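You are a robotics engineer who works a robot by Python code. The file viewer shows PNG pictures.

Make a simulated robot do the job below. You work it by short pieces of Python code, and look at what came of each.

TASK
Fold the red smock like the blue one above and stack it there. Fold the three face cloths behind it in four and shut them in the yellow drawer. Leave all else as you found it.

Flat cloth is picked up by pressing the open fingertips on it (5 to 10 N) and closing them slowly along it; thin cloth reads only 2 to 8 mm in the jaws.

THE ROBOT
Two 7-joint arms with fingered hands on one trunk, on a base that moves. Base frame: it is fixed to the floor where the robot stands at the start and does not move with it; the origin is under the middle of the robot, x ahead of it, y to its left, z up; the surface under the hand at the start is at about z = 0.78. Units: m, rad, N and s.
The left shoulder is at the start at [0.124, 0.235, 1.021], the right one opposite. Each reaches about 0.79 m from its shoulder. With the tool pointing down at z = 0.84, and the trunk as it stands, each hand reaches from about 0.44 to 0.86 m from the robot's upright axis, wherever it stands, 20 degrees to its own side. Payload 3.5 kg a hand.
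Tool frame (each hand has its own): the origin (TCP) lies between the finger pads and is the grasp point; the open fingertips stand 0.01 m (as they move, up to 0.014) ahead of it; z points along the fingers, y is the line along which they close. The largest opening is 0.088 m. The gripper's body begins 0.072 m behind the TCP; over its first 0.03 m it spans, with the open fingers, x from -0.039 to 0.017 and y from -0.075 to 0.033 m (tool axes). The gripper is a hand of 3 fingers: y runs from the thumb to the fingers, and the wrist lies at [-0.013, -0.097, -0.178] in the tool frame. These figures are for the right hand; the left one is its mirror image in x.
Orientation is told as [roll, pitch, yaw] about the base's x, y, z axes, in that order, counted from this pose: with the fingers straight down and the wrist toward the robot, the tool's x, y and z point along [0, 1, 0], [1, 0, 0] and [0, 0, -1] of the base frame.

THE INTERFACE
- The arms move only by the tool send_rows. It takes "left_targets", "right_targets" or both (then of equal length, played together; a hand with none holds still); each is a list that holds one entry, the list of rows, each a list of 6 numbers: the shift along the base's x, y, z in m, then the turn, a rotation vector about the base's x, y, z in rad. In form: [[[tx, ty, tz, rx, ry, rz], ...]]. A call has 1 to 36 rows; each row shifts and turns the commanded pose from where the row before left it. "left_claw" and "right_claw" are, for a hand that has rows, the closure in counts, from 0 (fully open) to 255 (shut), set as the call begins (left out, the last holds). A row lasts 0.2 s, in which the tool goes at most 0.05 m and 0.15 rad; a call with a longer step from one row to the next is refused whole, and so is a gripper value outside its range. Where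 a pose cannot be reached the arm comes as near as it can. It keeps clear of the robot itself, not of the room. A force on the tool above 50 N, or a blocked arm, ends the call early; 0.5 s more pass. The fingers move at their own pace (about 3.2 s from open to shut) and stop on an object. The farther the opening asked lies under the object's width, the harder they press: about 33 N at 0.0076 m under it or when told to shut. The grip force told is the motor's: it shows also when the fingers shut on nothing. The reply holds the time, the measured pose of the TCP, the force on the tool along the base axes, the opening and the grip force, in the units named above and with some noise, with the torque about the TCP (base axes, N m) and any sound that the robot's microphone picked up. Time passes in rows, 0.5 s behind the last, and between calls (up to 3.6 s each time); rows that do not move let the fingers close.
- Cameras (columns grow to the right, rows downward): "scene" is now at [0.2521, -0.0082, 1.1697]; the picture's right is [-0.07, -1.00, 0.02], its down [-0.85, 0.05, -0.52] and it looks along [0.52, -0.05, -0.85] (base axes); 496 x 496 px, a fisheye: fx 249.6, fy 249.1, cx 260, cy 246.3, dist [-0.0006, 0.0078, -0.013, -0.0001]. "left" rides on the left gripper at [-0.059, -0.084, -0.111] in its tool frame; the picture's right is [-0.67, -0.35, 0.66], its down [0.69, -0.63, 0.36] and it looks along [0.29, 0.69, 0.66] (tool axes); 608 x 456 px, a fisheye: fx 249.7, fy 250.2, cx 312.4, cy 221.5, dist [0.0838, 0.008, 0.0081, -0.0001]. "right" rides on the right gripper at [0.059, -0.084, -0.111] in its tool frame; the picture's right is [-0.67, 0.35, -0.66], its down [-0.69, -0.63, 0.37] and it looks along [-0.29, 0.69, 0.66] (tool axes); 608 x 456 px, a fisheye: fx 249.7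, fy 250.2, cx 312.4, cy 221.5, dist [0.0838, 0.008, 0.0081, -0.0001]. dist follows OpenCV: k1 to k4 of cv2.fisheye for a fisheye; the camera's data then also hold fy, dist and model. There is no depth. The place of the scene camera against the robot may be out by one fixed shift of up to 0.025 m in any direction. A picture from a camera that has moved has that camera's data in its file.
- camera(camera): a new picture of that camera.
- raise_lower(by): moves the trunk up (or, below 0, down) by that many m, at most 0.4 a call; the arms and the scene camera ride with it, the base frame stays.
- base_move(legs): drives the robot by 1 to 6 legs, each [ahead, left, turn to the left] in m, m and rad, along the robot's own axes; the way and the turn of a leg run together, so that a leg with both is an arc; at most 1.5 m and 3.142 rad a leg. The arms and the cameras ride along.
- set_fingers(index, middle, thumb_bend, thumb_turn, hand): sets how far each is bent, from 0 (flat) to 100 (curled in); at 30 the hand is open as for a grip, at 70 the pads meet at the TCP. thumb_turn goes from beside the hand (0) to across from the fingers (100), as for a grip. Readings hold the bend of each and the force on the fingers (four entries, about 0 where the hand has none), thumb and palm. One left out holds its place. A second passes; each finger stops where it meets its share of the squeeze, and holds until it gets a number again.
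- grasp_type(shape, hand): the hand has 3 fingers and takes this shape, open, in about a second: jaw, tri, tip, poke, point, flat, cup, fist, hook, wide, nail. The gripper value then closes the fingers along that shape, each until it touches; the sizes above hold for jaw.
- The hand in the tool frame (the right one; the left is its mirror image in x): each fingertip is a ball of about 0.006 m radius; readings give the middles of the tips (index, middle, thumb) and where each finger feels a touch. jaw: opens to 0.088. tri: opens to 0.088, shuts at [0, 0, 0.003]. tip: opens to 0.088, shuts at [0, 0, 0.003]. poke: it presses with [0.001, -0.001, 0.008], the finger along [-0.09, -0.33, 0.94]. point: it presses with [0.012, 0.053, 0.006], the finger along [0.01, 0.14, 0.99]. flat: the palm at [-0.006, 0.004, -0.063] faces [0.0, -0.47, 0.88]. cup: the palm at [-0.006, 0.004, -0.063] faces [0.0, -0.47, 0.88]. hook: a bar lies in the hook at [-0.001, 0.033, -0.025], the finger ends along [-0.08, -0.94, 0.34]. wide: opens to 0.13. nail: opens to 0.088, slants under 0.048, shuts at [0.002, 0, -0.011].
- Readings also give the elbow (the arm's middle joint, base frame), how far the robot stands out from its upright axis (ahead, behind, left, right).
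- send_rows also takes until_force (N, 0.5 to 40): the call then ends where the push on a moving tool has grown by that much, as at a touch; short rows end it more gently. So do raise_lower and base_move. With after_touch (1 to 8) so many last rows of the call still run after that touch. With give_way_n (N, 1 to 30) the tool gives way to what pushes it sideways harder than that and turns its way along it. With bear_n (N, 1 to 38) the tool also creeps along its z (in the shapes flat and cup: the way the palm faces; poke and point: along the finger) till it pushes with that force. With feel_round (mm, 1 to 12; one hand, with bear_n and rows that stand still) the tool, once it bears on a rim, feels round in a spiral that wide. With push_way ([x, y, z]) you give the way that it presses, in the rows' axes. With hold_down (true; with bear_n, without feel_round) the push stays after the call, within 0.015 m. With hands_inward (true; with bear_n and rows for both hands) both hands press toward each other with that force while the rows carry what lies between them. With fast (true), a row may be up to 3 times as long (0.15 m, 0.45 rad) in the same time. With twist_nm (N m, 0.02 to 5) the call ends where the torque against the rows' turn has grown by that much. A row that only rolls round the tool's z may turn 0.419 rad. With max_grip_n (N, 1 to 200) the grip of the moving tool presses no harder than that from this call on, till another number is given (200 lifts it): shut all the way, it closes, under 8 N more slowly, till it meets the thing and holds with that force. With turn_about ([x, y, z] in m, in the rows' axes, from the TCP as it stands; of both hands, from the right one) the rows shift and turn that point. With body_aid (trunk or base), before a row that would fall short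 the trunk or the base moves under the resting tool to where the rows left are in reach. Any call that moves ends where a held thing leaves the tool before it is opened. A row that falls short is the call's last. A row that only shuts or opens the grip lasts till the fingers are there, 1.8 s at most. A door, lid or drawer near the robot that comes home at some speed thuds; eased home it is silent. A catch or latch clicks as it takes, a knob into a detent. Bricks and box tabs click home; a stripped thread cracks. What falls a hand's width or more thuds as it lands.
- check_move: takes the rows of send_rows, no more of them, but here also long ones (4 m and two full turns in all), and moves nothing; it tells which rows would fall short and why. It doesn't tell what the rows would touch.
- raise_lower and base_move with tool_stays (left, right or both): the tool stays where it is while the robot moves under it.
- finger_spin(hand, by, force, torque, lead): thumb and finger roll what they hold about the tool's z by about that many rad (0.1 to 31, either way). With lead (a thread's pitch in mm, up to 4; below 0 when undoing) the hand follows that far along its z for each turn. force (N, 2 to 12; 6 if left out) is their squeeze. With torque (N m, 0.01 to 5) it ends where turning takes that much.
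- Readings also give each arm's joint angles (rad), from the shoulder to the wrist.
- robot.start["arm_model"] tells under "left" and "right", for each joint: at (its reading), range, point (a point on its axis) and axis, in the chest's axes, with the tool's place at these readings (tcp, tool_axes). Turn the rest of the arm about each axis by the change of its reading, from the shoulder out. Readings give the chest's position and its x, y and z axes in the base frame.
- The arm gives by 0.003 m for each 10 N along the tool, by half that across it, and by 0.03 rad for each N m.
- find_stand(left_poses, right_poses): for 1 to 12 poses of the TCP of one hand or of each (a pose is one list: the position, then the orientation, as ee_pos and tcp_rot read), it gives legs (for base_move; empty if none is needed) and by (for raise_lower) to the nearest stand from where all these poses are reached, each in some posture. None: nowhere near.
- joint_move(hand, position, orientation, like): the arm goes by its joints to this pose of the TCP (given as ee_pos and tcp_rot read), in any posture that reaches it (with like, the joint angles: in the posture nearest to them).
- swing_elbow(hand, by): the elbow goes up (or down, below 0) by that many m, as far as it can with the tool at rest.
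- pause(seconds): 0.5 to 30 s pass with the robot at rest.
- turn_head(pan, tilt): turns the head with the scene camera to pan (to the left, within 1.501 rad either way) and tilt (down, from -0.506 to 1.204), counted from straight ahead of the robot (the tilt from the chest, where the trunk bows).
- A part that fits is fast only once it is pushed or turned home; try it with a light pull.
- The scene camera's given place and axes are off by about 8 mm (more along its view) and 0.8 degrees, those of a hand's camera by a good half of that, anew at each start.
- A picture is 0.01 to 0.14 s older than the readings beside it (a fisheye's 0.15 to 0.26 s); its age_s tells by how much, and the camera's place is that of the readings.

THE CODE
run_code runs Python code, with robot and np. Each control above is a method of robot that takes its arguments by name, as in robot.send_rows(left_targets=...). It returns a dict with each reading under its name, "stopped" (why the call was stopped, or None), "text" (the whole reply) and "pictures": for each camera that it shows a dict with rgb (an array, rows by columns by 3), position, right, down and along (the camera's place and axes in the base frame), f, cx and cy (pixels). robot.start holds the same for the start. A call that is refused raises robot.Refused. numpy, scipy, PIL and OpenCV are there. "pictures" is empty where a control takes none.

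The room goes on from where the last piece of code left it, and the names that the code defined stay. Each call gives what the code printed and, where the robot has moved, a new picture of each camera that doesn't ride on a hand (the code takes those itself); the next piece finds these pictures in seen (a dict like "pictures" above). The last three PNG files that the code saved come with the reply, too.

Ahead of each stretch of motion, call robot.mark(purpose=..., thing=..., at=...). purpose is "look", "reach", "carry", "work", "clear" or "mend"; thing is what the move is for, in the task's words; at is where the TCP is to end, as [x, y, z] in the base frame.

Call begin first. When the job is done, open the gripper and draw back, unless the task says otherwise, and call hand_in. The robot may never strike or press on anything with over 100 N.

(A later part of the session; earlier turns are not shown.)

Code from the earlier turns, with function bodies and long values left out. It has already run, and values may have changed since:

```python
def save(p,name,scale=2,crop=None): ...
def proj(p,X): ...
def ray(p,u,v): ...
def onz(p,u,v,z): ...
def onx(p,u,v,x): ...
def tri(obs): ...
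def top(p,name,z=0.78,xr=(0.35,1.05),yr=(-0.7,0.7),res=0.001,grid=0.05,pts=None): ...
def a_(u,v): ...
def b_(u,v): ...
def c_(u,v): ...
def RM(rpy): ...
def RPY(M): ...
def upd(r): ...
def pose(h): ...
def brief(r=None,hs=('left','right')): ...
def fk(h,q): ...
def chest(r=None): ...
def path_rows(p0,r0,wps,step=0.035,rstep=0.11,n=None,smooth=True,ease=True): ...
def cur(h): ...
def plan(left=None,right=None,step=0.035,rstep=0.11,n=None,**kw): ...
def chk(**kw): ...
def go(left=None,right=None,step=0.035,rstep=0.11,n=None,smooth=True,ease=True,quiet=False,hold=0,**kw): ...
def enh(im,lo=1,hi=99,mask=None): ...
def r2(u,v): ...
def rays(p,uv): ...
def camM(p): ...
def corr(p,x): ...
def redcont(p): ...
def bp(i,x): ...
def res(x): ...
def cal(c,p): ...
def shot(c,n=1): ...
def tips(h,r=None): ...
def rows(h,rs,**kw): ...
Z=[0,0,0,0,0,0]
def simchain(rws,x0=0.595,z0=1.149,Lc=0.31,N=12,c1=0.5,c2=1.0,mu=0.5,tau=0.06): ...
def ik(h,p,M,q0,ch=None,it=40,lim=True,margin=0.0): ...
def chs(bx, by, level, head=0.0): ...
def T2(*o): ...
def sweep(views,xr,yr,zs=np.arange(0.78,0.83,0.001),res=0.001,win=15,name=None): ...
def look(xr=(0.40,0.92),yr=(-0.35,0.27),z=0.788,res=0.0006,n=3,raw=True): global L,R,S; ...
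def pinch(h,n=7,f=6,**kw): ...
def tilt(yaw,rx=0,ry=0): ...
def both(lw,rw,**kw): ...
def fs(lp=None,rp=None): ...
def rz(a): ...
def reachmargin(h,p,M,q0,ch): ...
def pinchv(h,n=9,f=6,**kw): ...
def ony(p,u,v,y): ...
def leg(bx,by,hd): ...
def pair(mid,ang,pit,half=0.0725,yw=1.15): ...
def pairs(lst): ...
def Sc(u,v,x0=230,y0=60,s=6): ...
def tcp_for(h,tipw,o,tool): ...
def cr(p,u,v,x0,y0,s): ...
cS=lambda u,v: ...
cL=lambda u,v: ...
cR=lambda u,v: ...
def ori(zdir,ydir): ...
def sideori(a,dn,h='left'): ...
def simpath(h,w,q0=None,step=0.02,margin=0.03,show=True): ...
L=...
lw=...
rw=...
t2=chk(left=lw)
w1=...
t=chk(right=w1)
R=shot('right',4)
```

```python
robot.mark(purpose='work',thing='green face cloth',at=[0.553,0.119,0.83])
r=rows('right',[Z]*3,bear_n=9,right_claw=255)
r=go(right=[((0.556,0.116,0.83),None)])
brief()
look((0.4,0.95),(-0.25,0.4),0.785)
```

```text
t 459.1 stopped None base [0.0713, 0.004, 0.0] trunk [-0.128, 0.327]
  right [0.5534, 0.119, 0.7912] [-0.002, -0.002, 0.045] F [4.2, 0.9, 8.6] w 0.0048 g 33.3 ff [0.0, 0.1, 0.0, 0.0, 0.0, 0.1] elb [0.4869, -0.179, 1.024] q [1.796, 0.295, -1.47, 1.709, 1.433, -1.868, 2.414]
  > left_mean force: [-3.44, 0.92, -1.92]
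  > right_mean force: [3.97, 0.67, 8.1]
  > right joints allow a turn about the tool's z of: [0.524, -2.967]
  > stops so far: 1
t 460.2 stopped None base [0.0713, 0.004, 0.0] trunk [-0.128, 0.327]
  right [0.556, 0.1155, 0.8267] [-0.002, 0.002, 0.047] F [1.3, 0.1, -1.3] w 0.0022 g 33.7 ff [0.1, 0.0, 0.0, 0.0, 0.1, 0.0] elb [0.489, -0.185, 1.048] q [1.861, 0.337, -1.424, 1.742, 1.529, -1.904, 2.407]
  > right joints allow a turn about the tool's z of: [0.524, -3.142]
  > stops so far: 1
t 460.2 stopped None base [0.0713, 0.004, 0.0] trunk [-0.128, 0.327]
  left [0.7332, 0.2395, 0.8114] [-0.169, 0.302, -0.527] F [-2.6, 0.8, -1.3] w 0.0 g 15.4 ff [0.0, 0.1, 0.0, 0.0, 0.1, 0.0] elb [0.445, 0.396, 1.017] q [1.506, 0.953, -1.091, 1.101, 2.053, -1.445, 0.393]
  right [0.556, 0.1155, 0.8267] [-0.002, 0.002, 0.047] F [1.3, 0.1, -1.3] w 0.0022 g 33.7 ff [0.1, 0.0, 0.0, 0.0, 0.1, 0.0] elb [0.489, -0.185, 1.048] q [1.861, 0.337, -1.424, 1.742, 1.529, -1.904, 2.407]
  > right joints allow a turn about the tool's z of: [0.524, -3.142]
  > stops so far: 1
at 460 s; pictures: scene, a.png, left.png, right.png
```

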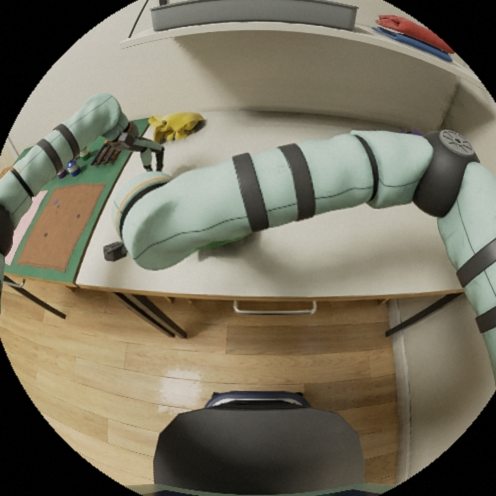

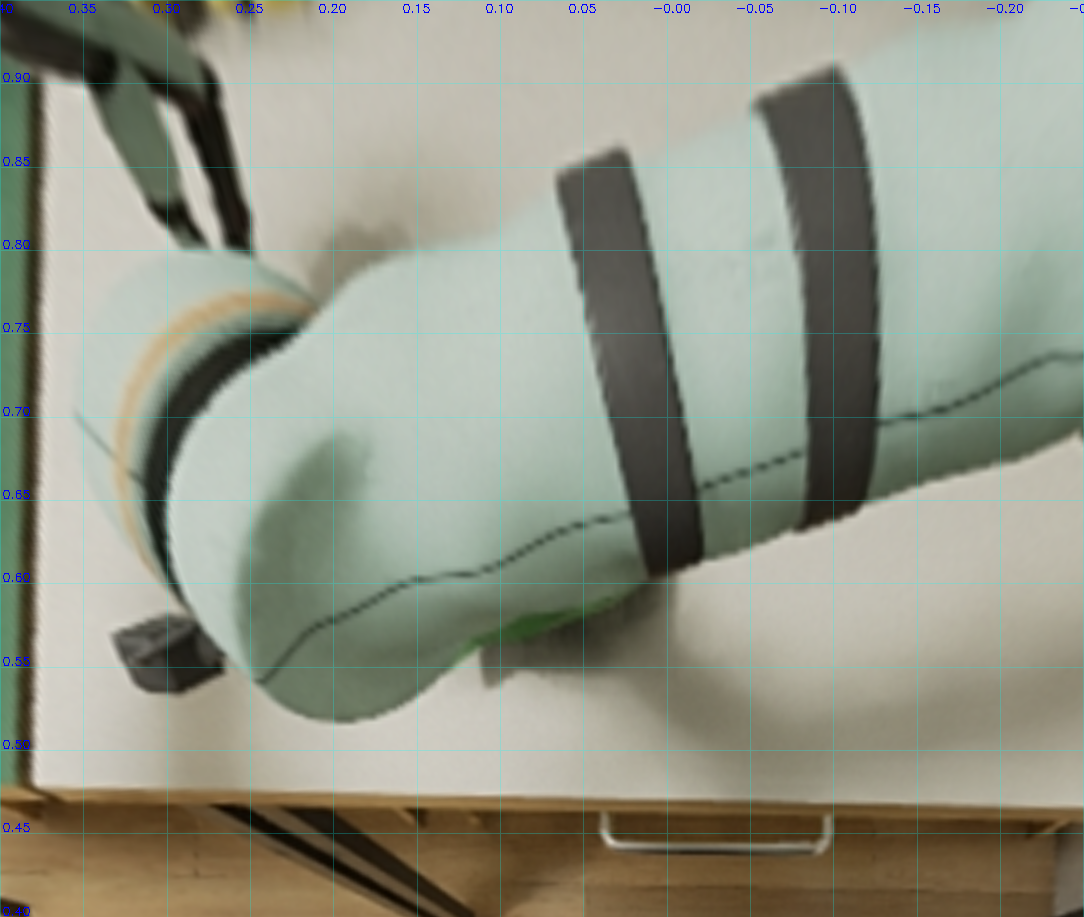

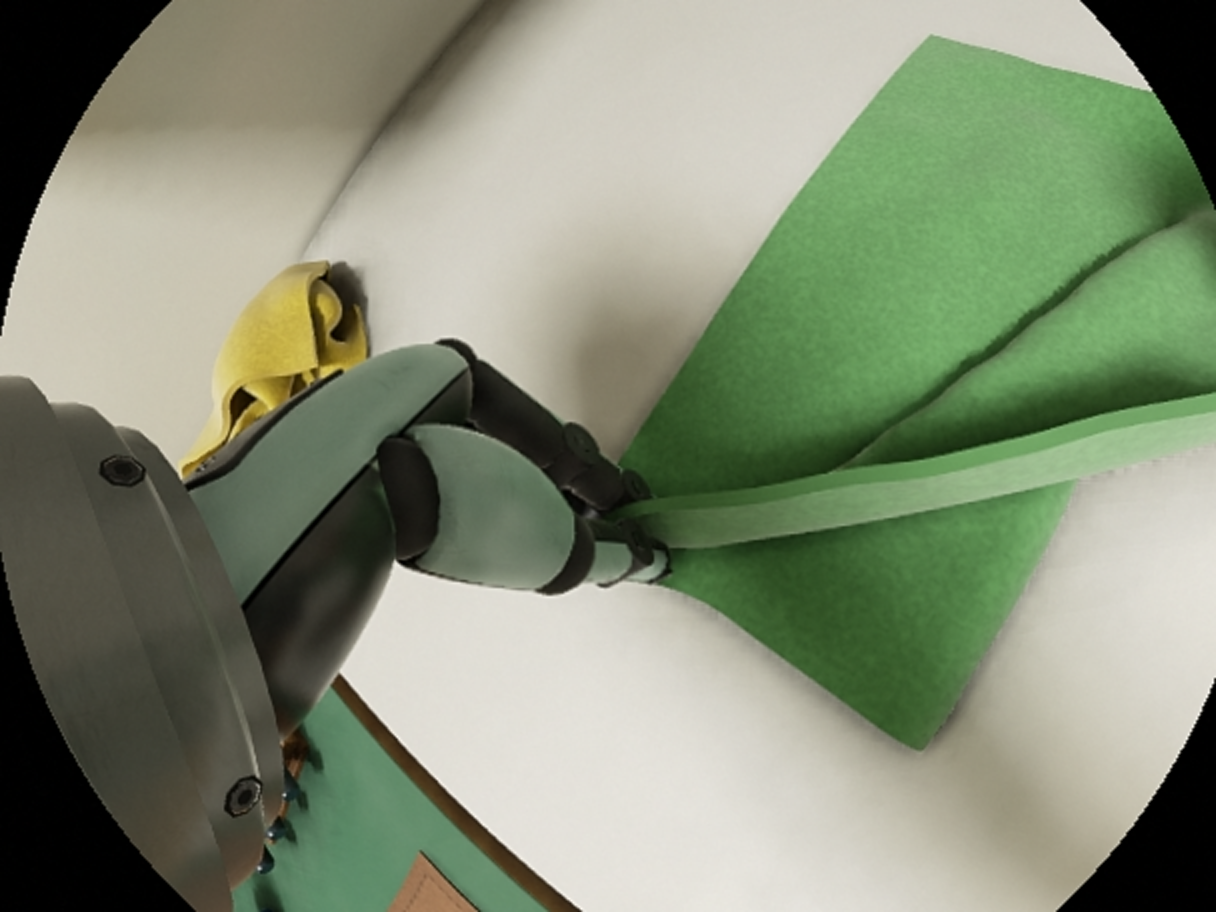

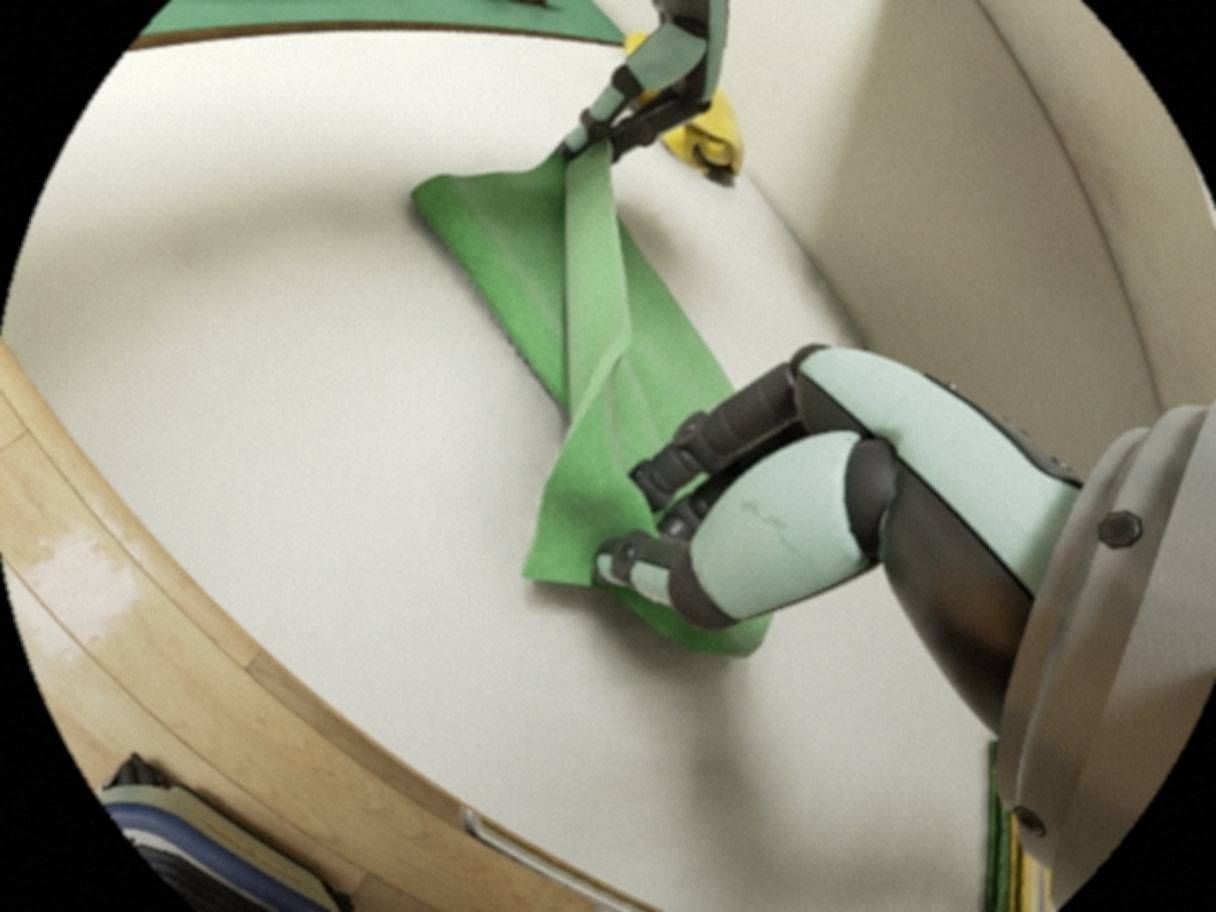

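```python
print('far right',onz(L,932/2,36/2,0.784),'fold left',onz(L,920/2,750/2,0.786),onz(R,412/2,190/2,0.79))
print('far edge',onz(L,620/2,462/2,0.784),onz(L,780/2,218/2,0.784),onz(R,620/2,218/2,0.784),onz(R,735/2,392/2,0.784))
for z in (0.81,0.82,0.83): print(z,onz(R,525/2,577/2,z))
print('fold right',onz(R,750/2,657/2,0.79), 'right edge',onz(L,1150/2,92/2,0.784))
import inspect
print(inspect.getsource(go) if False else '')
print(tips('right'),tips('left'))
```

```text
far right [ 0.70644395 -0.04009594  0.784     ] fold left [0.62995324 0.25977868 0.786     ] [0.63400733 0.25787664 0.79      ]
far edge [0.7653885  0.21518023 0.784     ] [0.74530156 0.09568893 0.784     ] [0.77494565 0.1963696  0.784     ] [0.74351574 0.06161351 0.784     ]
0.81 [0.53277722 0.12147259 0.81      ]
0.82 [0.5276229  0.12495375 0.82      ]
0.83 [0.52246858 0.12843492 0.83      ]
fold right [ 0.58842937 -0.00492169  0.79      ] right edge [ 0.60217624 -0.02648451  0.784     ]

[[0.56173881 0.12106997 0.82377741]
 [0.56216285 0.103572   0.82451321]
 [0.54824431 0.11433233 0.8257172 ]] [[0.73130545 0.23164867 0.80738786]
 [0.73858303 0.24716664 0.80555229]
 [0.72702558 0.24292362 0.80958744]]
at 460 s; pictures: none, as the robot has not moved
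```

```python
Lw=[((0.735,0.228,0.835),tilt(-0.5,0,0.35)),((0.742,0.222,0.83),tilt(-0.5,0,0.35)),((0.75,0.22,0.808),tilt(-0.5,0,0.35))]
for yaw in (-1.1,-0.9,-0.7,-0.5):
    Rw=[((0.612,0.052,0.86),tilt(yaw*0.35,0.1,0.05)),((0.665,0.02,0.85),tilt(yaw*0.7,0.2,0.1)),((0.70,0.002,0.812),tilt(yaw,0.35,0.15))]
    t=chk(left=Lw,right=Rw); print(yaw,t[:300] if isinstance(t,str) else t, simpath('right',Rw))
```

```text
.89733781  0.49409826 -1.40622742  1.59808672  1.77399741 -1.9604403   2.64854985]
 [ 0.49273785 -0.22545452  1.07303629  0.00000383  1.89514601  0.49419777 -1.40870663  1.526529    1.81473887 -1.96195095  2.67598868]
 [ 0.49283445 -0.22434628  1.07152524  0.00000466  1.89179447  0.48931135 -1.41098798  1.44691253  1.85433324 -1.9633796   2.69928841]
 [ 0.49297904 -0.22162345  1.06860133  0.00000541  1.88573614  0.47800124 -1.41431562  1.36173903  1.8911291  -1.96402144  2.72228155]
 [ 0.49323422 -0.2190487   1.06191557  0.00000608  1.86759202  0.46351793 -1.40921646  1.27149499  1.92305256 -1.95294016  2.72876731]
 [ 0.49328718 -0.21497189  1.0537929   0.00000794  1.84649714  0.44287324 -1.40342949  1.17538945  1.95213811 -1.94017155  2.73309248]
 [ 0.4930208  -0.20973349  1.04647859  0.00000922  1.82876546  0.41922817 -1.39623246  1.07654363  1.98637458 -1.93206231  2.73886255]
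 [ 0.49265648 -0.20584508  1.04115376  0.00000556  1.81588878  0.40172776 -1.39046386  1.01130918  1.99639918 -1.92376755  2.72873547]]
every row is in reach
left fingertips at the last pose, as now bent (base frame): [[0.748, 0.212, 0.805], [0.755, 0.227, 0.802], [0.744, 0.223, 0.806]]
right fingertips at the last pose, as now bent (base frame): [[0.706, 0.002, 0.807], [0.693, -0.009, 0.807], [0.694, 0.008, 0.814]]
right elbow zmin 1.034 ymin -0.237 ymax -0.192 end [ 0.493 -0.23   1.034] err 0.0002 q [ 1.77  0.47 -1.34  1.16  1.85 -1.83  2.59]
-0.9 every row is in reach
left fingertips at the last pose, as now bent (base frame): [[0.748, 0.212, 0.805], [0.755, 0.227, 0.802], [0.744, 0.223, 0.806]]
right fingertips at the last pose, as now bent (base frame): [[0.706, 0.002, 0.807], [0.693, -0.009, 0.807], [0.694, 0.008, 0.814]] [[ 0.49144254 -0.19168559  1.04829666  0.00022588  1.85199881  0.36383643 -1.41649842  1.73064096  1.53588862 -1.89508904  2.4037436 ]
 [ 0.49234393 -0.20038752  1.05333424  0.00000175  1.85857659  0.39620517 -1.40902946  1.72313128  1.57444422 -1.90657227  2.44718709]
 [ 0.49299638 -0.21073887  1.05865157  0.00000227  1.86445513  0.43395967 -1.40051588  1.71436051  1.61245359 -1.9149079   2.48257022]
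 [ 0.493196   -0.22063063  1.06384759  0.00000231  1.87049582  0.47008072 -1.3927282   1.70117889  1.65032983 -1.92195099  2.51473007]
 [ 0.49308636 -0.22921089  1.06743372  0.00000229  1.87308919  0.50054503 -1.38657327  1.67797172  1.68217834 -1.92503745  2.54073229]
 [ 0.49297949 -0.23429826  1.06796764  0.00000306  1.86979126  0.51711006 -1.38202506  1.62664428  1.71652394 -1.92305771  2.5627365 ]
 [ 0.49301787 -0.23658228  1.06607365  0.0000042   1.86176314  0.52252237 -1.37836609  1.55597665  1.74742688 -1.91713399  2.57842608]
 [ 0.49314863 -0.2369556   1.06293587  0.00000497  1.85176757  0.52070993 -1.37547866  1.47699932  1.77527765 -1.91007956  2.59167135]
 [ 0.49334947 -0.23643113  1.05703865  0.0000055   1.83404244  0.51337835 -1.36940934  1.3933297   1.79836748 -1.89481696  2.59830704]
 [ 0.49345407 -0.23530886  1.04827131  0.00000655  1.80790345  0.5013064  -1.35862484  1.30535546  1.81710701 -1.86967046  2.5961401 ]
 [ 0.49335901 -0.23274616  1.04005818  0.00000653  1.78477922  0.48514048 -1.34785907  1.21754291  1.84067092 -1.84795769  2.59846334]
 [ 0.49315197 -0.23045075  1.03419073  0.00000384  1.76873599  0.47209613 -1.34051975  1.15854711  1.84524516 -1.83105928  2.58578693]]
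every row is in reach
left fingertips at the last pose, as now bent (base frame): [[0.747, 0.212, 0.805], [0.755, 0.227, 0.802], [0.744, 0.223, 0.806]]
right fingertips at the last pose, as now bent (base frame): [[0.707, 0.003, 0.808], [0.696, -0.01, 0.806], [0.693, 0.007, 0.813]]
right elbow zmin 1.025 ymin -0.254 ymax -0.192 end [ 0.492 -0.253  1.025] err 0.0003 q [ 1.72  0.53 -1.29  1.28  1.71 -1.73  2.42]
-0.7 every row is in reach
left fingertips at the last pose, as now bent (base frame): [[0.747, 0.212, 0.805], [0.755, 0.227, 0.802], [0.744, 0.223, 0.806]]
right fingertips at the last pose, as now bent (base frame): [[0.707, 0.003, 0.808], [0.696, -0.01, 0.806], [0.693, 0.007, 0.813]] [[ 0.49152461 -0.19242258  1.04778401  0.00024153  1.84968744  0.36568121 -1.41501577  1.73318109  1.53069005 -1.8910625   2.39502614]
 [ 0.4925547  -0.20275425  1.0519216   0.0002968   1.8518578   0.40232952 -1.40431671  1.7323757   1.55901792 -1.89482534  2.42230212]
 [ 0.49322959 -0.2144046   1.05612085  0.00000217  1.85291534  0.443078   -1.39196984  1.72740229  1.58695382 -1.89556777  2.43981164]
 [ 0.49339655 -0.22570794  1.0602567   0.00000216  1.85414539  0.48259898 -1.37991121  1.71968137  1.61487032 -1.89580324  2.45567346]
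 [ 0.49318715 -0.23571896  1.06289502  0.00000212  1.8521775   0.51662902 -1.36906326  1.70251394  1.63734572 -1.89260458  2.46611129]
 [ 0.49292142 -0.24292785  1.062344    0.0000026   1.84316769  0.538794   -1.35863408  1.66198172  1.65747494 -1.88226598  2.46995246]
 [ 0.4927508  -0.2475151   1.05941634  0.00000343  1.82937506  0.55040163 -1.3487587   1.60379962  1.6732912  -1.86698014  2.46755608]
 [ 0.49265192 -0.25023892  1.05547398  0.00000393  1.81426796  0.55512797 -1.33982987  1.53807079  1.6863859  -1.8503684   2.46345044]
 [ 0.49256253 -0.25203876  1.04910062  0.00000431  1.79254208  0.55453454 -1.32925899  1.4688262   1.69476113 -1.82569202  2.45673399]
 [ 0.492284   -0.25354183  1.03975354  0.00000512  1.76180139  0.54998836 -1.31455017  1.39669772  1.69872215 -1.78861417  2.44398966]
 [ 0.49188623 -0.25363099  1.03102122  0.00000467  1.7343138   0.54148286 -1.30066287  1.32611938  1.70779452 -1.75481431  2.43704601]
 [ 0.49154166 -0.25288347  1.02501576  0.00000267  1.71629     0.53305949 -1.29230601  1.27717023  1.70613344 -1.73086549  2.42030649]]
every row is in reach
left fingertips at the last pose, as now bent (base frame): [[0.748, 0.212, 0.805], [0.755, 0.227, 0.802], [0.744, 0.223, 0.806]]
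right fingertips at the last pose, as now bent (base frame): [[0.707, 0.005, 0.809], [0.698, -0.01, 0.806], [0.692, 0.006, 0.813]]
right elbow zmin 1.015 ymin -0.273 ymax -0.193 end [ 0.488 -0.273  1.015] err 0.0003 q [ 1.66  0.59 -1.25  1.37  1.58 -1.62  2.23]
-0.5 every row is in reach
left fingertips at the last pose, as now bent (base frame): [[0.748, 0.212, 0.805], [0.755, 0.227, 0.802], [0.744, 0.223, 0.806]]
right fingertips at the last pose, as now bent (base frame): [[0.707, 0.005, 0.809], [0.698, -0.01, 0.806], [0.692, 0.006, 0.813]] [[ 0.49161128 -0.19322031  1.04729861  0.00027019  1.84739914  0.36774374 -1.4134843   1.73573577  1.52565228 -1.88707539  2.38644273]
 [ 0.49274056 -0.20511532  1.05047445  0.00029018  1.84503206  0.40839283 -1.39948343  1.73984138  1.54429724 -1.88276813  2.39651301]
 [ 0.49340418 -0.21826093  1.05369008  0.00000223  1.8414858   0.45287205 -1.38326927  1.73958922  1.56293113 -1.87564011  2.39698057]
 [ 0.49346808 -0.23102332  1.05681456  0.00000221  1.83799603  0.49597556 -1.36700193  1.73652667  1.5818409  -1.86828606  2.39597625]
 [ 0.49307406 -0.24243944  1.05846169  0.00000215  1.83133918  0.53343807 -1.35164324  1.72398653  1.59574167 -1.8575959   2.38979898]
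 [ 0.492524   -0.25157364  1.05667291  0.00000256  1.81628229  0.56041951 -1.33560451  1.69107385  1.60351732 -1.83714862  2.37381493]
 [ 0.49197835 -0.25827009  1.05254718  0.00000326  1.79631785  0.57743021 -1.31984087  1.64213183  1.60605156 -1.81043408  2.35078071]
 [ 0.49145928 -0.26306651  1.04760163  0.00000358  1.77564988  0.58760639 -1.30536988  1.58619342  1.60674926 -1.78226112  2.32689535]
 [ 0.49084682 -0.2669956   1.04036214  0.00000388  1.74872341  0.59273264 -1.29012396  1.5281631   1.60248142 -1.7455518   2.3027099 ]
 [ 0.48989067 -0.27071156  1.030246    0.00000468  1.71296718  0.59420689 -1.27198715  1.46894702  1.59333077 -1.69552779  2.27550181]
 [ 0.48884913 -0.27299557  1.02083352  0.0000041   1.68077767  0.59173037 -1.25524514  1.41180148  1.58995399 -1.64906896  2.25492392]
 [ 0.4881634  -0.27343432  1.01463375  0.00000222  1.66076784  0.58670547 -1.24595256  1.37025387  1.58349805 -1.61816955  2.23183054]]
at 460 s; pictures: scene
```

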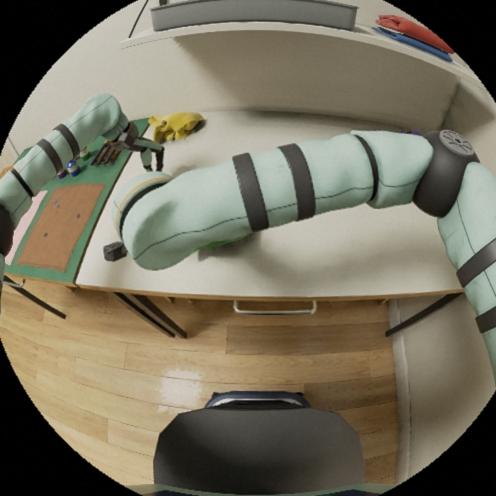

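```python
yaw=-1.0
Rw=[((0.612,0.052,0.86),tilt(yaw*0.35,0.1,0.05)),((0.665,0.02,0.85),tilt(yaw*0.7,0.2,0.1)),((0.70,0.002,0.812),tilt(yaw,0.35,0.15))]
robot.mark(purpose='work',thing='green face cloth',at=[0.70,0.002,0.812])
r=go(left=Lw,right=Rw,step=0.02)
look((0.5,0.9),(-0.15,0.35),0.785)
```

```text
t 463.1 stopped None base [0.0713, 0.004, 0.0] trunk [-0.128, 0.327]
  left [0.7504, 0.2183, 0.8087] [-0.178, 0.309, -0.529] F [-1.9, -4.2, -0.1] w 0.0 g 14.9 ff [0.0, 0.0, 0.1, 0.0, 0.0, 0.0] elb [0.46, 0.367, 1.014] q [1.545, 0.85, -1.089, 0.963, 2.051, -1.466, 0.37]
  right [0.7, 0.0023, 0.8116] [0.065, 0.372, -0.99] F [-0.6, 5.9, 1.0] w 0.0002 g 33.1 ff [0.0, 0.0, 0.0, 0.1, 0.0, 0.0] elb [0.493, -0.222, 1.044] q [1.81, 0.45, -1.388, 1.121, 1.936, -1.874, 2.684]
  > left joints allow a turn about the tool's z of: [0.349, -1.571]
  > right joints allow a turn about the tool's z of: [0.524, -2.793]
  > stops so far: 1
at 464 s; pictures: scene, a.png, left.png, right.png
```

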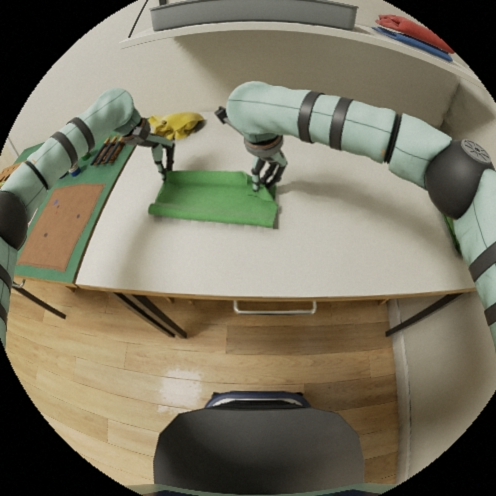

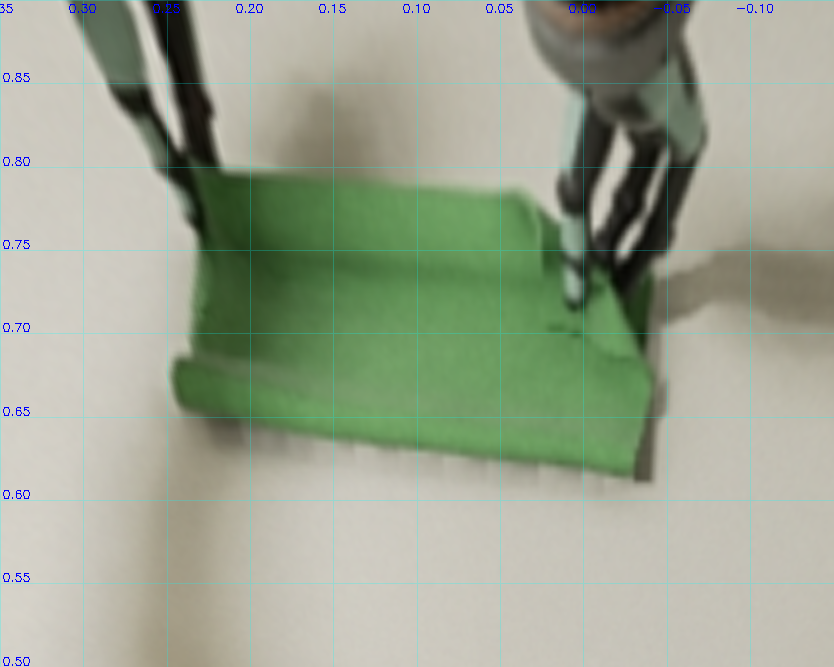

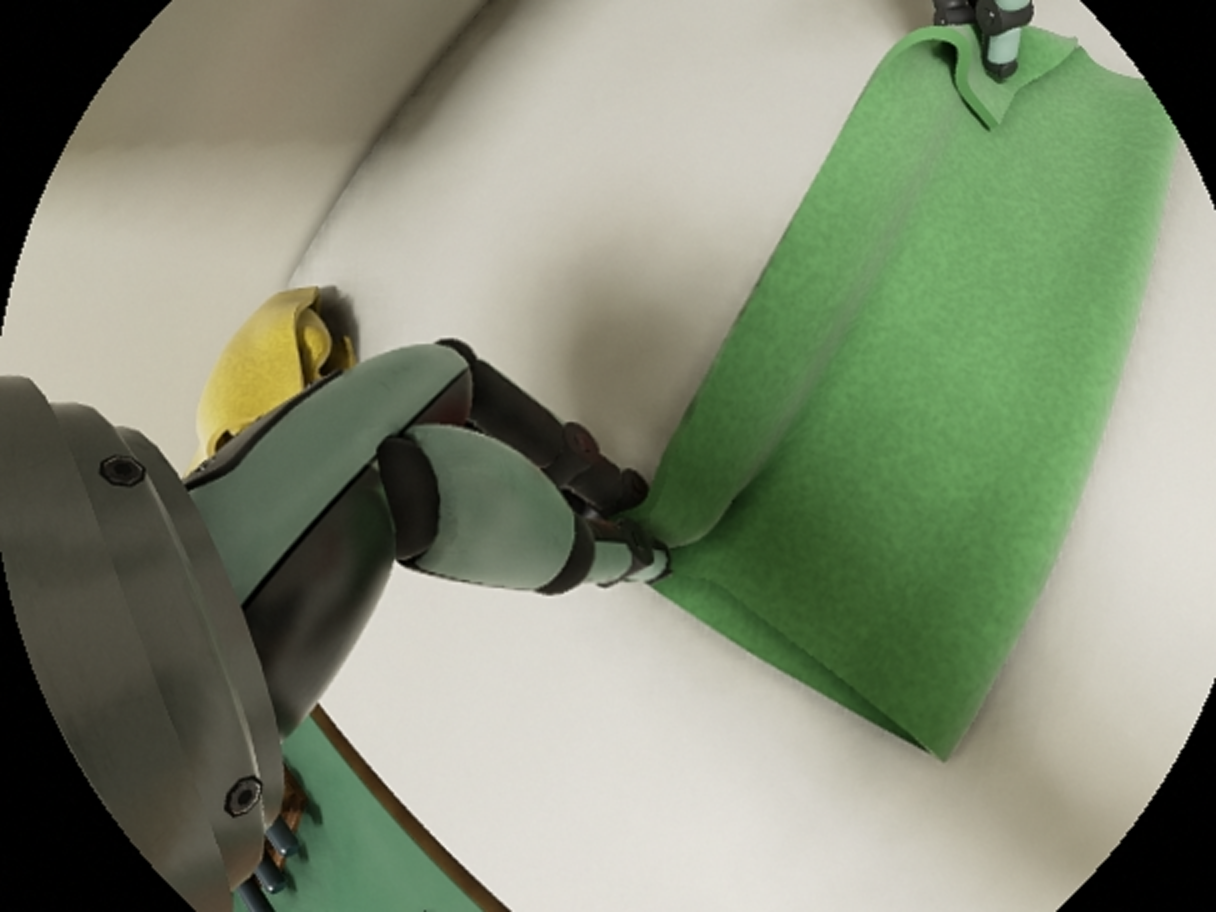

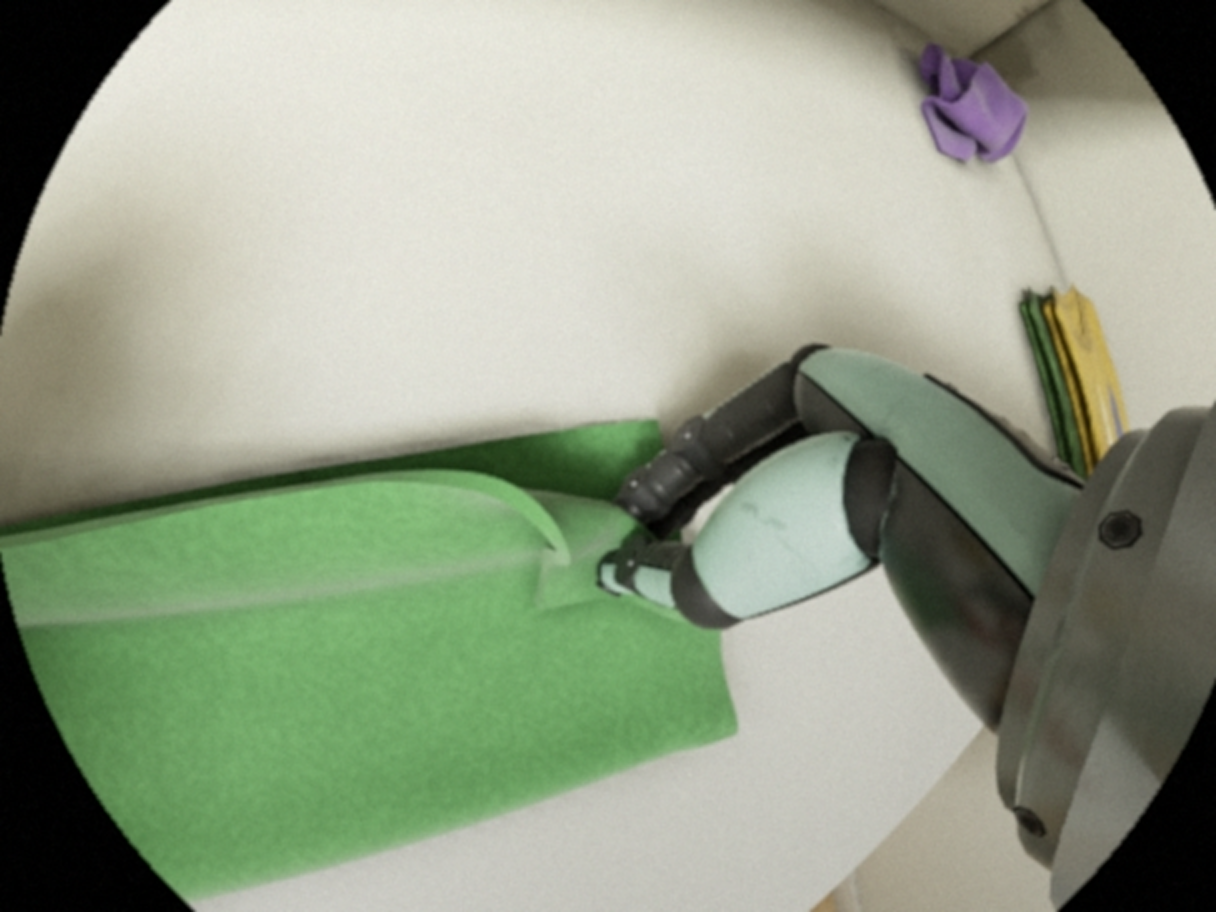

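```python
print('far right',onz(R,657/2,420/2,0.784),'fold right',onz(R,737/2,735/2,0.79),'far edge',onz(R,5/2,528/2,0.784),onz(R,330/2,468/2,0.784))
print('fold left',onz(L,945/2,760/2,0.786),'left edge',onz(L,652/2,585/2,0.784))
print(T2((L,992,128,2),(R,540,607,2)))
save(L,'left.png',5,(270,210,400,330)); save(R,'right.png',4,(220,180,400,380))
```

```text
far right [ 0.72746095 -0.04355534  0.784     ] fold right [ 0.59456687 -0.03325899  0.79      ] far edge [0.75082984 0.18214409 0.784     ] [0.7411462  0.07555948 0.784     ]
fold left [0.63923632 0.23772339 0.786     ] left edge [0.74856555 0.22933149 0.784     ]
(array([0.6858, 0.0296, 0.807 ]), array([0.0031, 0.0031]))
at 464 s; pictures: left.png, right.png
```

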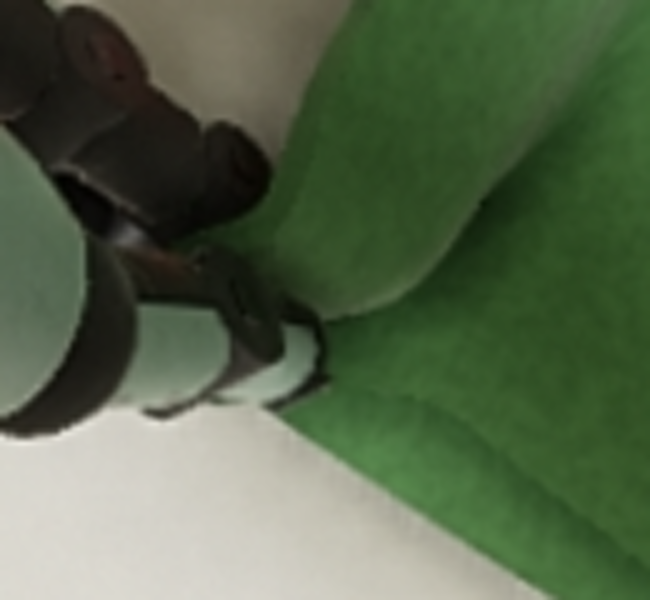

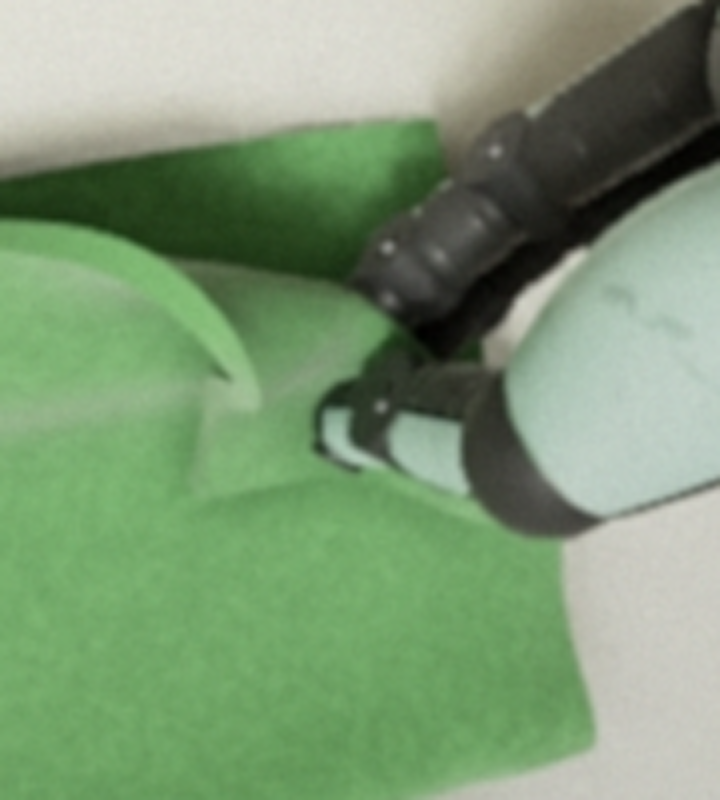

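```python
robot.mark(purpose='work',thing='green face cloth',at=[0.703,0.0,0.802])
r=go(left=[((0.738,0.213,0.798),None)],right=[((0.703,0.0,0.802),None)],step=0.01,quiet=True)
robot.mark(purpose='clear',thing='green face cloth',at=[0.72,-0.04,0.85])
r=rows('both',[Z]*4,left_claw=150,right_claw=130)
r=go(left=[((0.748,0.225,0.806),None),((0.755,0.245,0.85),None)],right=[((0.714,-0.022,0.808),None),((0.725,-0.05,0.85),None)],step=0.012)
look((0.5,0.9),(-0.15,0.35),0.785)
```

```text
t 467.0 stopped None base [0.0713, 0.004, 0.0] trunk [-0.128, 0.327]
  left [0.7379, 0.2147, 0.7987] [-0.176, 0.305, -0.527] F [0.7, 2.2, 2.2] w 0.0368 g 0.1 ff [0.1, 0.0, 0.0, 0.0, 0.0, 0.0] elb [0.454, 0.379, 1.008] q [1.508, 0.885, -1.094, 1.063, 2.019, -1.426, 0.41]
  right [0.7025, -0.0009, 0.8028] [0.07, 0.375, -0.988] F [0.9, 0.1, 3.2] w 0.043 g 0.1 ff [0.0, 0.0, 0.1, 0.0, 0.0, 0.0] elb [0.492, -0.224, 1.038] q [1.791, 0.449, -1.386, 1.108, 1.908, -1.85, 2.662]
  > left_mean force: [-0.04, 1.2, 1.59]
  > right_mean force: [1.23, 0.81, 2.87]
  > left joints allow a turn about the tool's z of: [0.524, -1.745]
  > right joints allow a turn about the tool's z of: [0.524, -2.793]
  > stops so far: 1
t 470.0 stopped None base [0.0713, 0.004, 0.0] trunk [-0.128, 0.327]
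  left [0.7538, 0.2442, 0.8486] [-0.176, 0.309, -0.527] F [0.5, 0.3, 0.2] w 0.0366 g 0.1 ff [0.0, 0.0, 0.1, 0.1, 0.1, 0.0] elb [0.458, 0.374, 1.032] q [1.59, 0.894, -1.054, 0.927, 2.115, -1.574, 0.358]
  right [0.7252, -0.05, 0.8494] [0.07, 0.375, -0.986] F [-0.5, 0.5, 1.1] w 0.0428 g 0.0 ff [0.0, 0.1, 0.0, 0.0, 0.1, 0.0] elb [0.491, -0.256, 1.062] q [1.829, 0.574, -1.346, 1.121, 1.977, -1.913, 2.578]
  > left joints allow a turn about the tool's z of: [0.349, -1.745]
  > right joints allow a turn about the tool's z of: [0.524, -2.618]
  > stops so far: 1
at 470 s; pictures: scene, a.png, left.png, right.png
```

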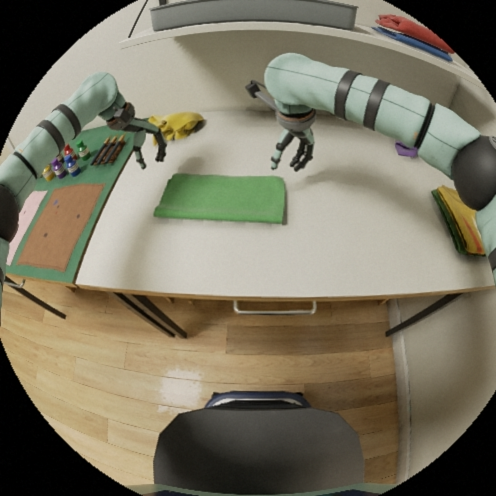

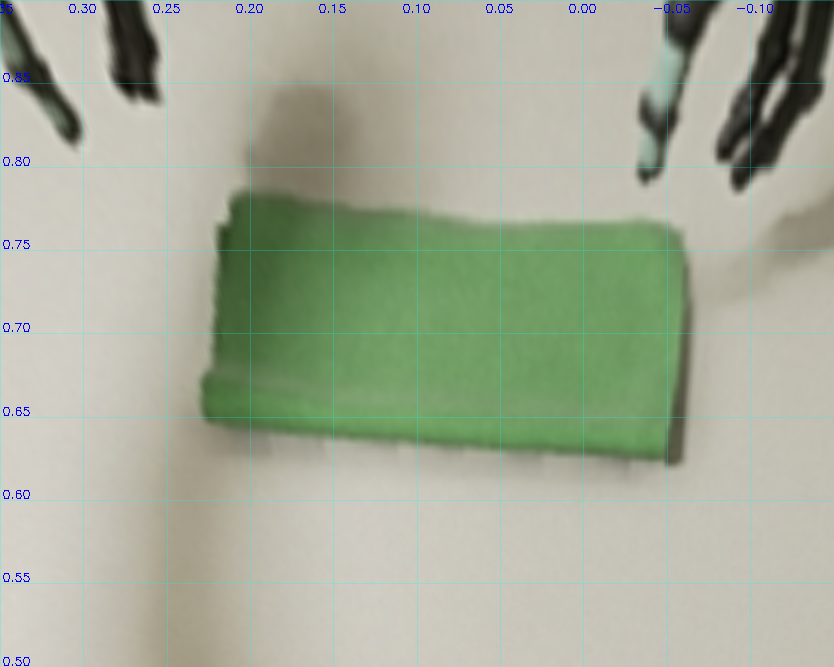

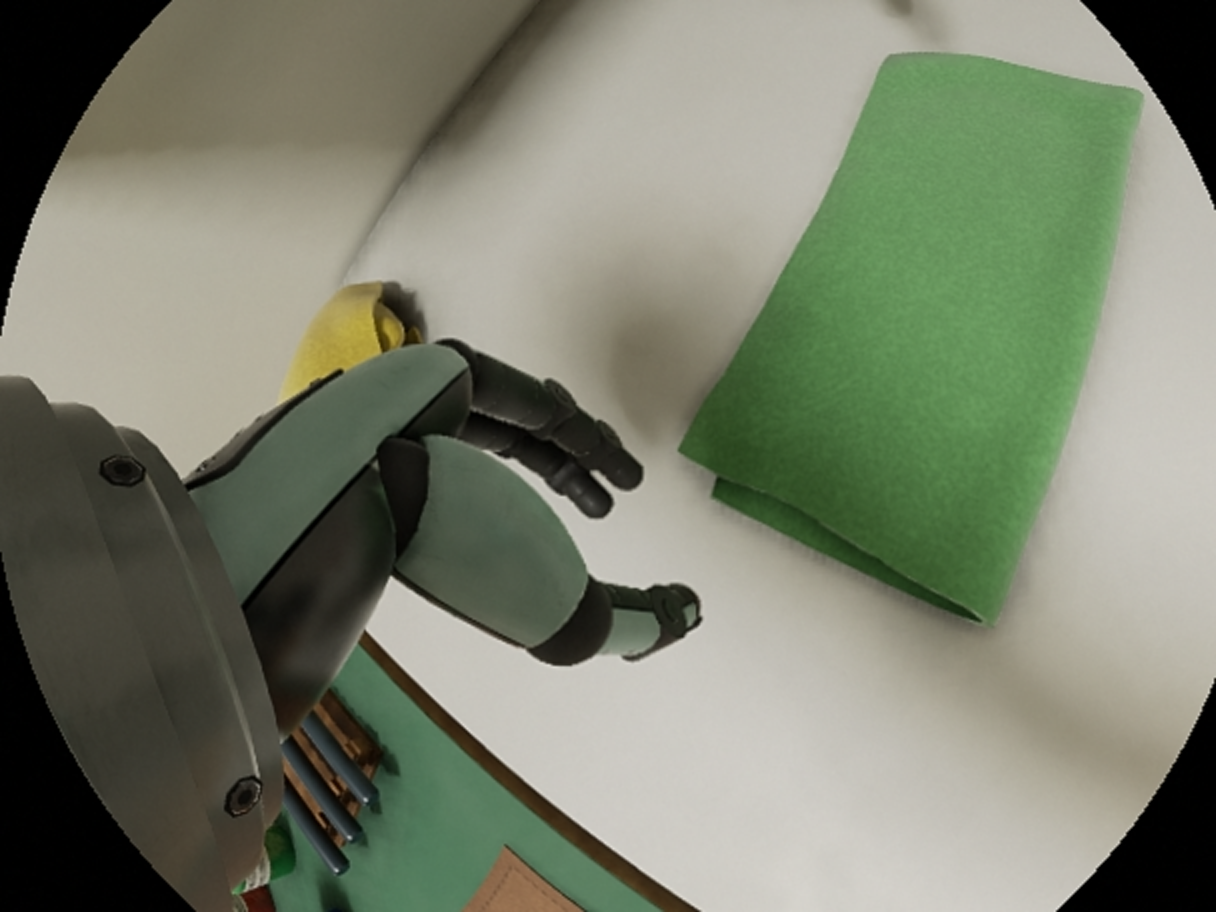

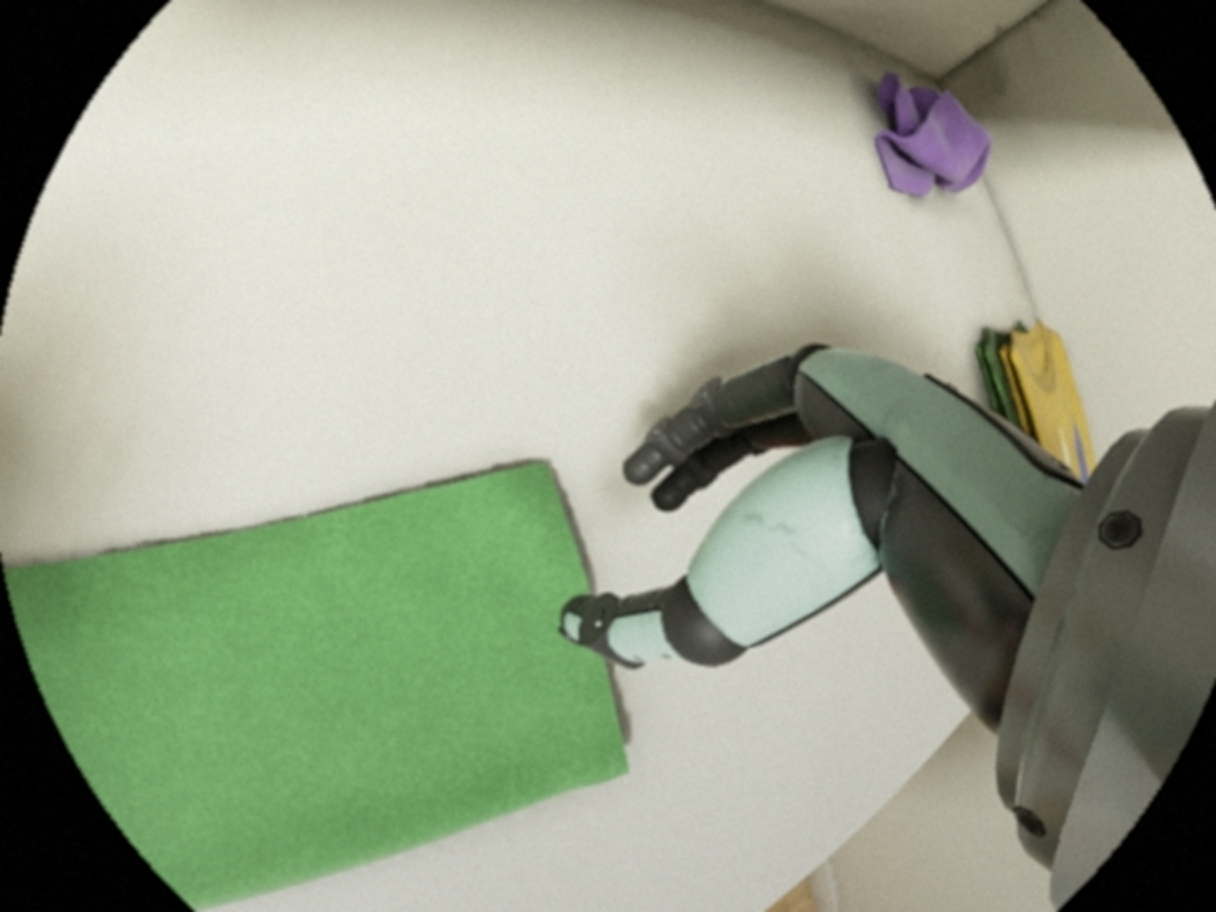

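```python
for n,p,u,v,z in (('FL top',L,680,450,0.79),('FL low',L,712,495,0.784),('NL',L,995,625,0.787),('FR',L,885,56,0.79),('NR',L,1143,92,0.795),('FR',R,548,461,0.79),('NR',R,627,772,0.795)):
    print(n,onz(p,u/2,v/2,z))
print(T2((L,885,56,2),(R,548,461,2)),T2((L,1143,92,2),(R,627,772,2)))
import io,contextlib
def quiet(f,*a,**k):
    b=io.StringIO()
    with contextlib.redirect_stdout(b): r=f(*a,**k)
    return r,b.getvalue()
def test(left=None,right=None):
    kw={}
    if left: kw['left']=left
    if right: kw['right']=right
    t,o=quiet(chk,**kw); print(o[:600].strip())
    for h,w in kw.items():
        _,o=quiet(simpath,h,w); print(o.strip())
yw=-1.65
Lw=[((0.70,0.08,0.85),tilt(-1.3,0,0.1)),((0.675,-0.012,0.83),tilt(yw,0,0)),((0.675,-0.012,0.795),tilt(yw,0,0)),((0.678,0.02,0.87),tilt(yw,-0.1,0)),((0.683,0.09,0.875),tilt(yw,-0.3,0)),((0.688,0.15,0.815),tilt(yw,-0.5,0))]
test(left=Lw,right=[((0.65,-0.25,0.9),tilt(-0.2,0,0))]*6)
```

```text
FL top [0.77740697 0.20276546 0.79      ]
FL low [0.75762272 0.21490438 0.784     ]
NL [0.63370753 0.2184154  0.787     ]
FR [ 0.75605024 -0.05939134  0.79      ]
NR [ 0.61427289 -0.06176192  0.795     ]
FR [ 0.75042149 -0.05789195  0.79      ]
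NR [ 0.61013123 -0.04562948  0.795     ]
(array([ 0.7531, -0.0561,  0.7931]), array([0.0026, 0.0026])) (array([ 0.6204, -0.0415,  0.8092]), array([0.0002, 0.0002]))
every row is in reach
left fingertips at the last pose, as now bent (base frame): [[0.681, 0.128, 0.823], [0.696, 0.127, 0.824], [0.69, 0.171, 0.801]]
right fingertips at the last pose, as now bent (base frame): [[0.677, -0.25, 0.897], [0.675, -0.264, 0.897], [0.622, -0.244, 0.898]]
left elbow zmin 0.917 ymin 0.273 ymax 0.378 end [0.427 0.378 0.917] err 0.0003 q [ 1.17  0.74 -0.54  1.03  2.59 -1.67 -0.93]
right elbow zmin 1.061 ymin -0.468 ymax -0.267 end [ 0.374 -0.468  1.08 ] err 0.0002 q [ 1.56  1.38 -1.14  2.01  1.55 -1.59  1.75]
at 470 s; pictures: scene
```

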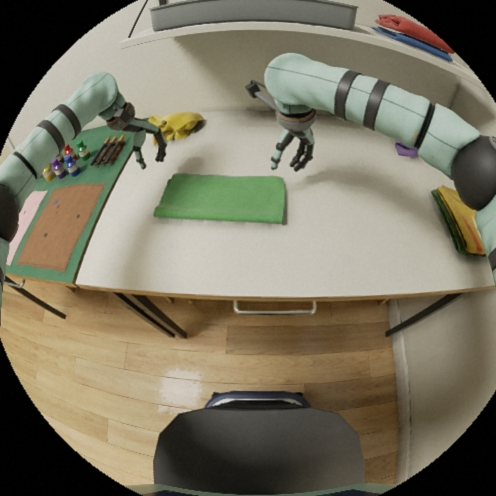

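```python
robot.mark(purpose='reach',thing='green face cloth',at=[0.68,-0.002,0.795])
Lw=[((0.71,0.09,0.855),tilt(-1.25,0,0.1)),((0.68,-0.002,0.825),tilt(yw,0,0))]
Rw=[((0.68,-0.19,0.87),tilt(-0.6,0.1,0.1)),((0.66,-0.27,0.87),tilt(-0.3,0,0))]
r=go(left=Lw,right=Rw,left_claw=125,max_grip_n=200)
look((0.5,0.9),(-0.15,0.35),0.785)
```

```text
t 473.5 stopped None base [0.0713, 0.004, 0.0] trunk [-0.128, 0.327]
  left [0.6803, -0.0016, 0.8254] [-0.009, -0.002, -1.648] F [-0.2, -0.3, -1.7] w 0.0434 g 0.1 ff [0.0, 0.0, 0.0, 0.1, 0.0, 0.1] elb [0.48, 0.281, 0.976] q [1.522, 0.522, -0.902, 1.105, 2.145, -1.531, -0.431]
  right [0.66, -0.2702, 0.87] [0.0, 0.0, -0.299] F [2.1, 0.4, -1.0] w 0.0428 g 0.1 ff [0.1, 0.0, 0.1, 0.1, 0.0, 0.0] elb [0.372, -0.47, 1.073] q [1.531, 1.377, -1.19, 1.983, 1.471, -1.569, 1.834]
  > left joints allow a turn about the tool's z of: [0.524, -2.967]
  > right joints allow a turn about the tool's z of: [0.873, -2.443]
  > stops so far: 1
at 473 s; pictures: scene, a.png, left.png, right.png
```

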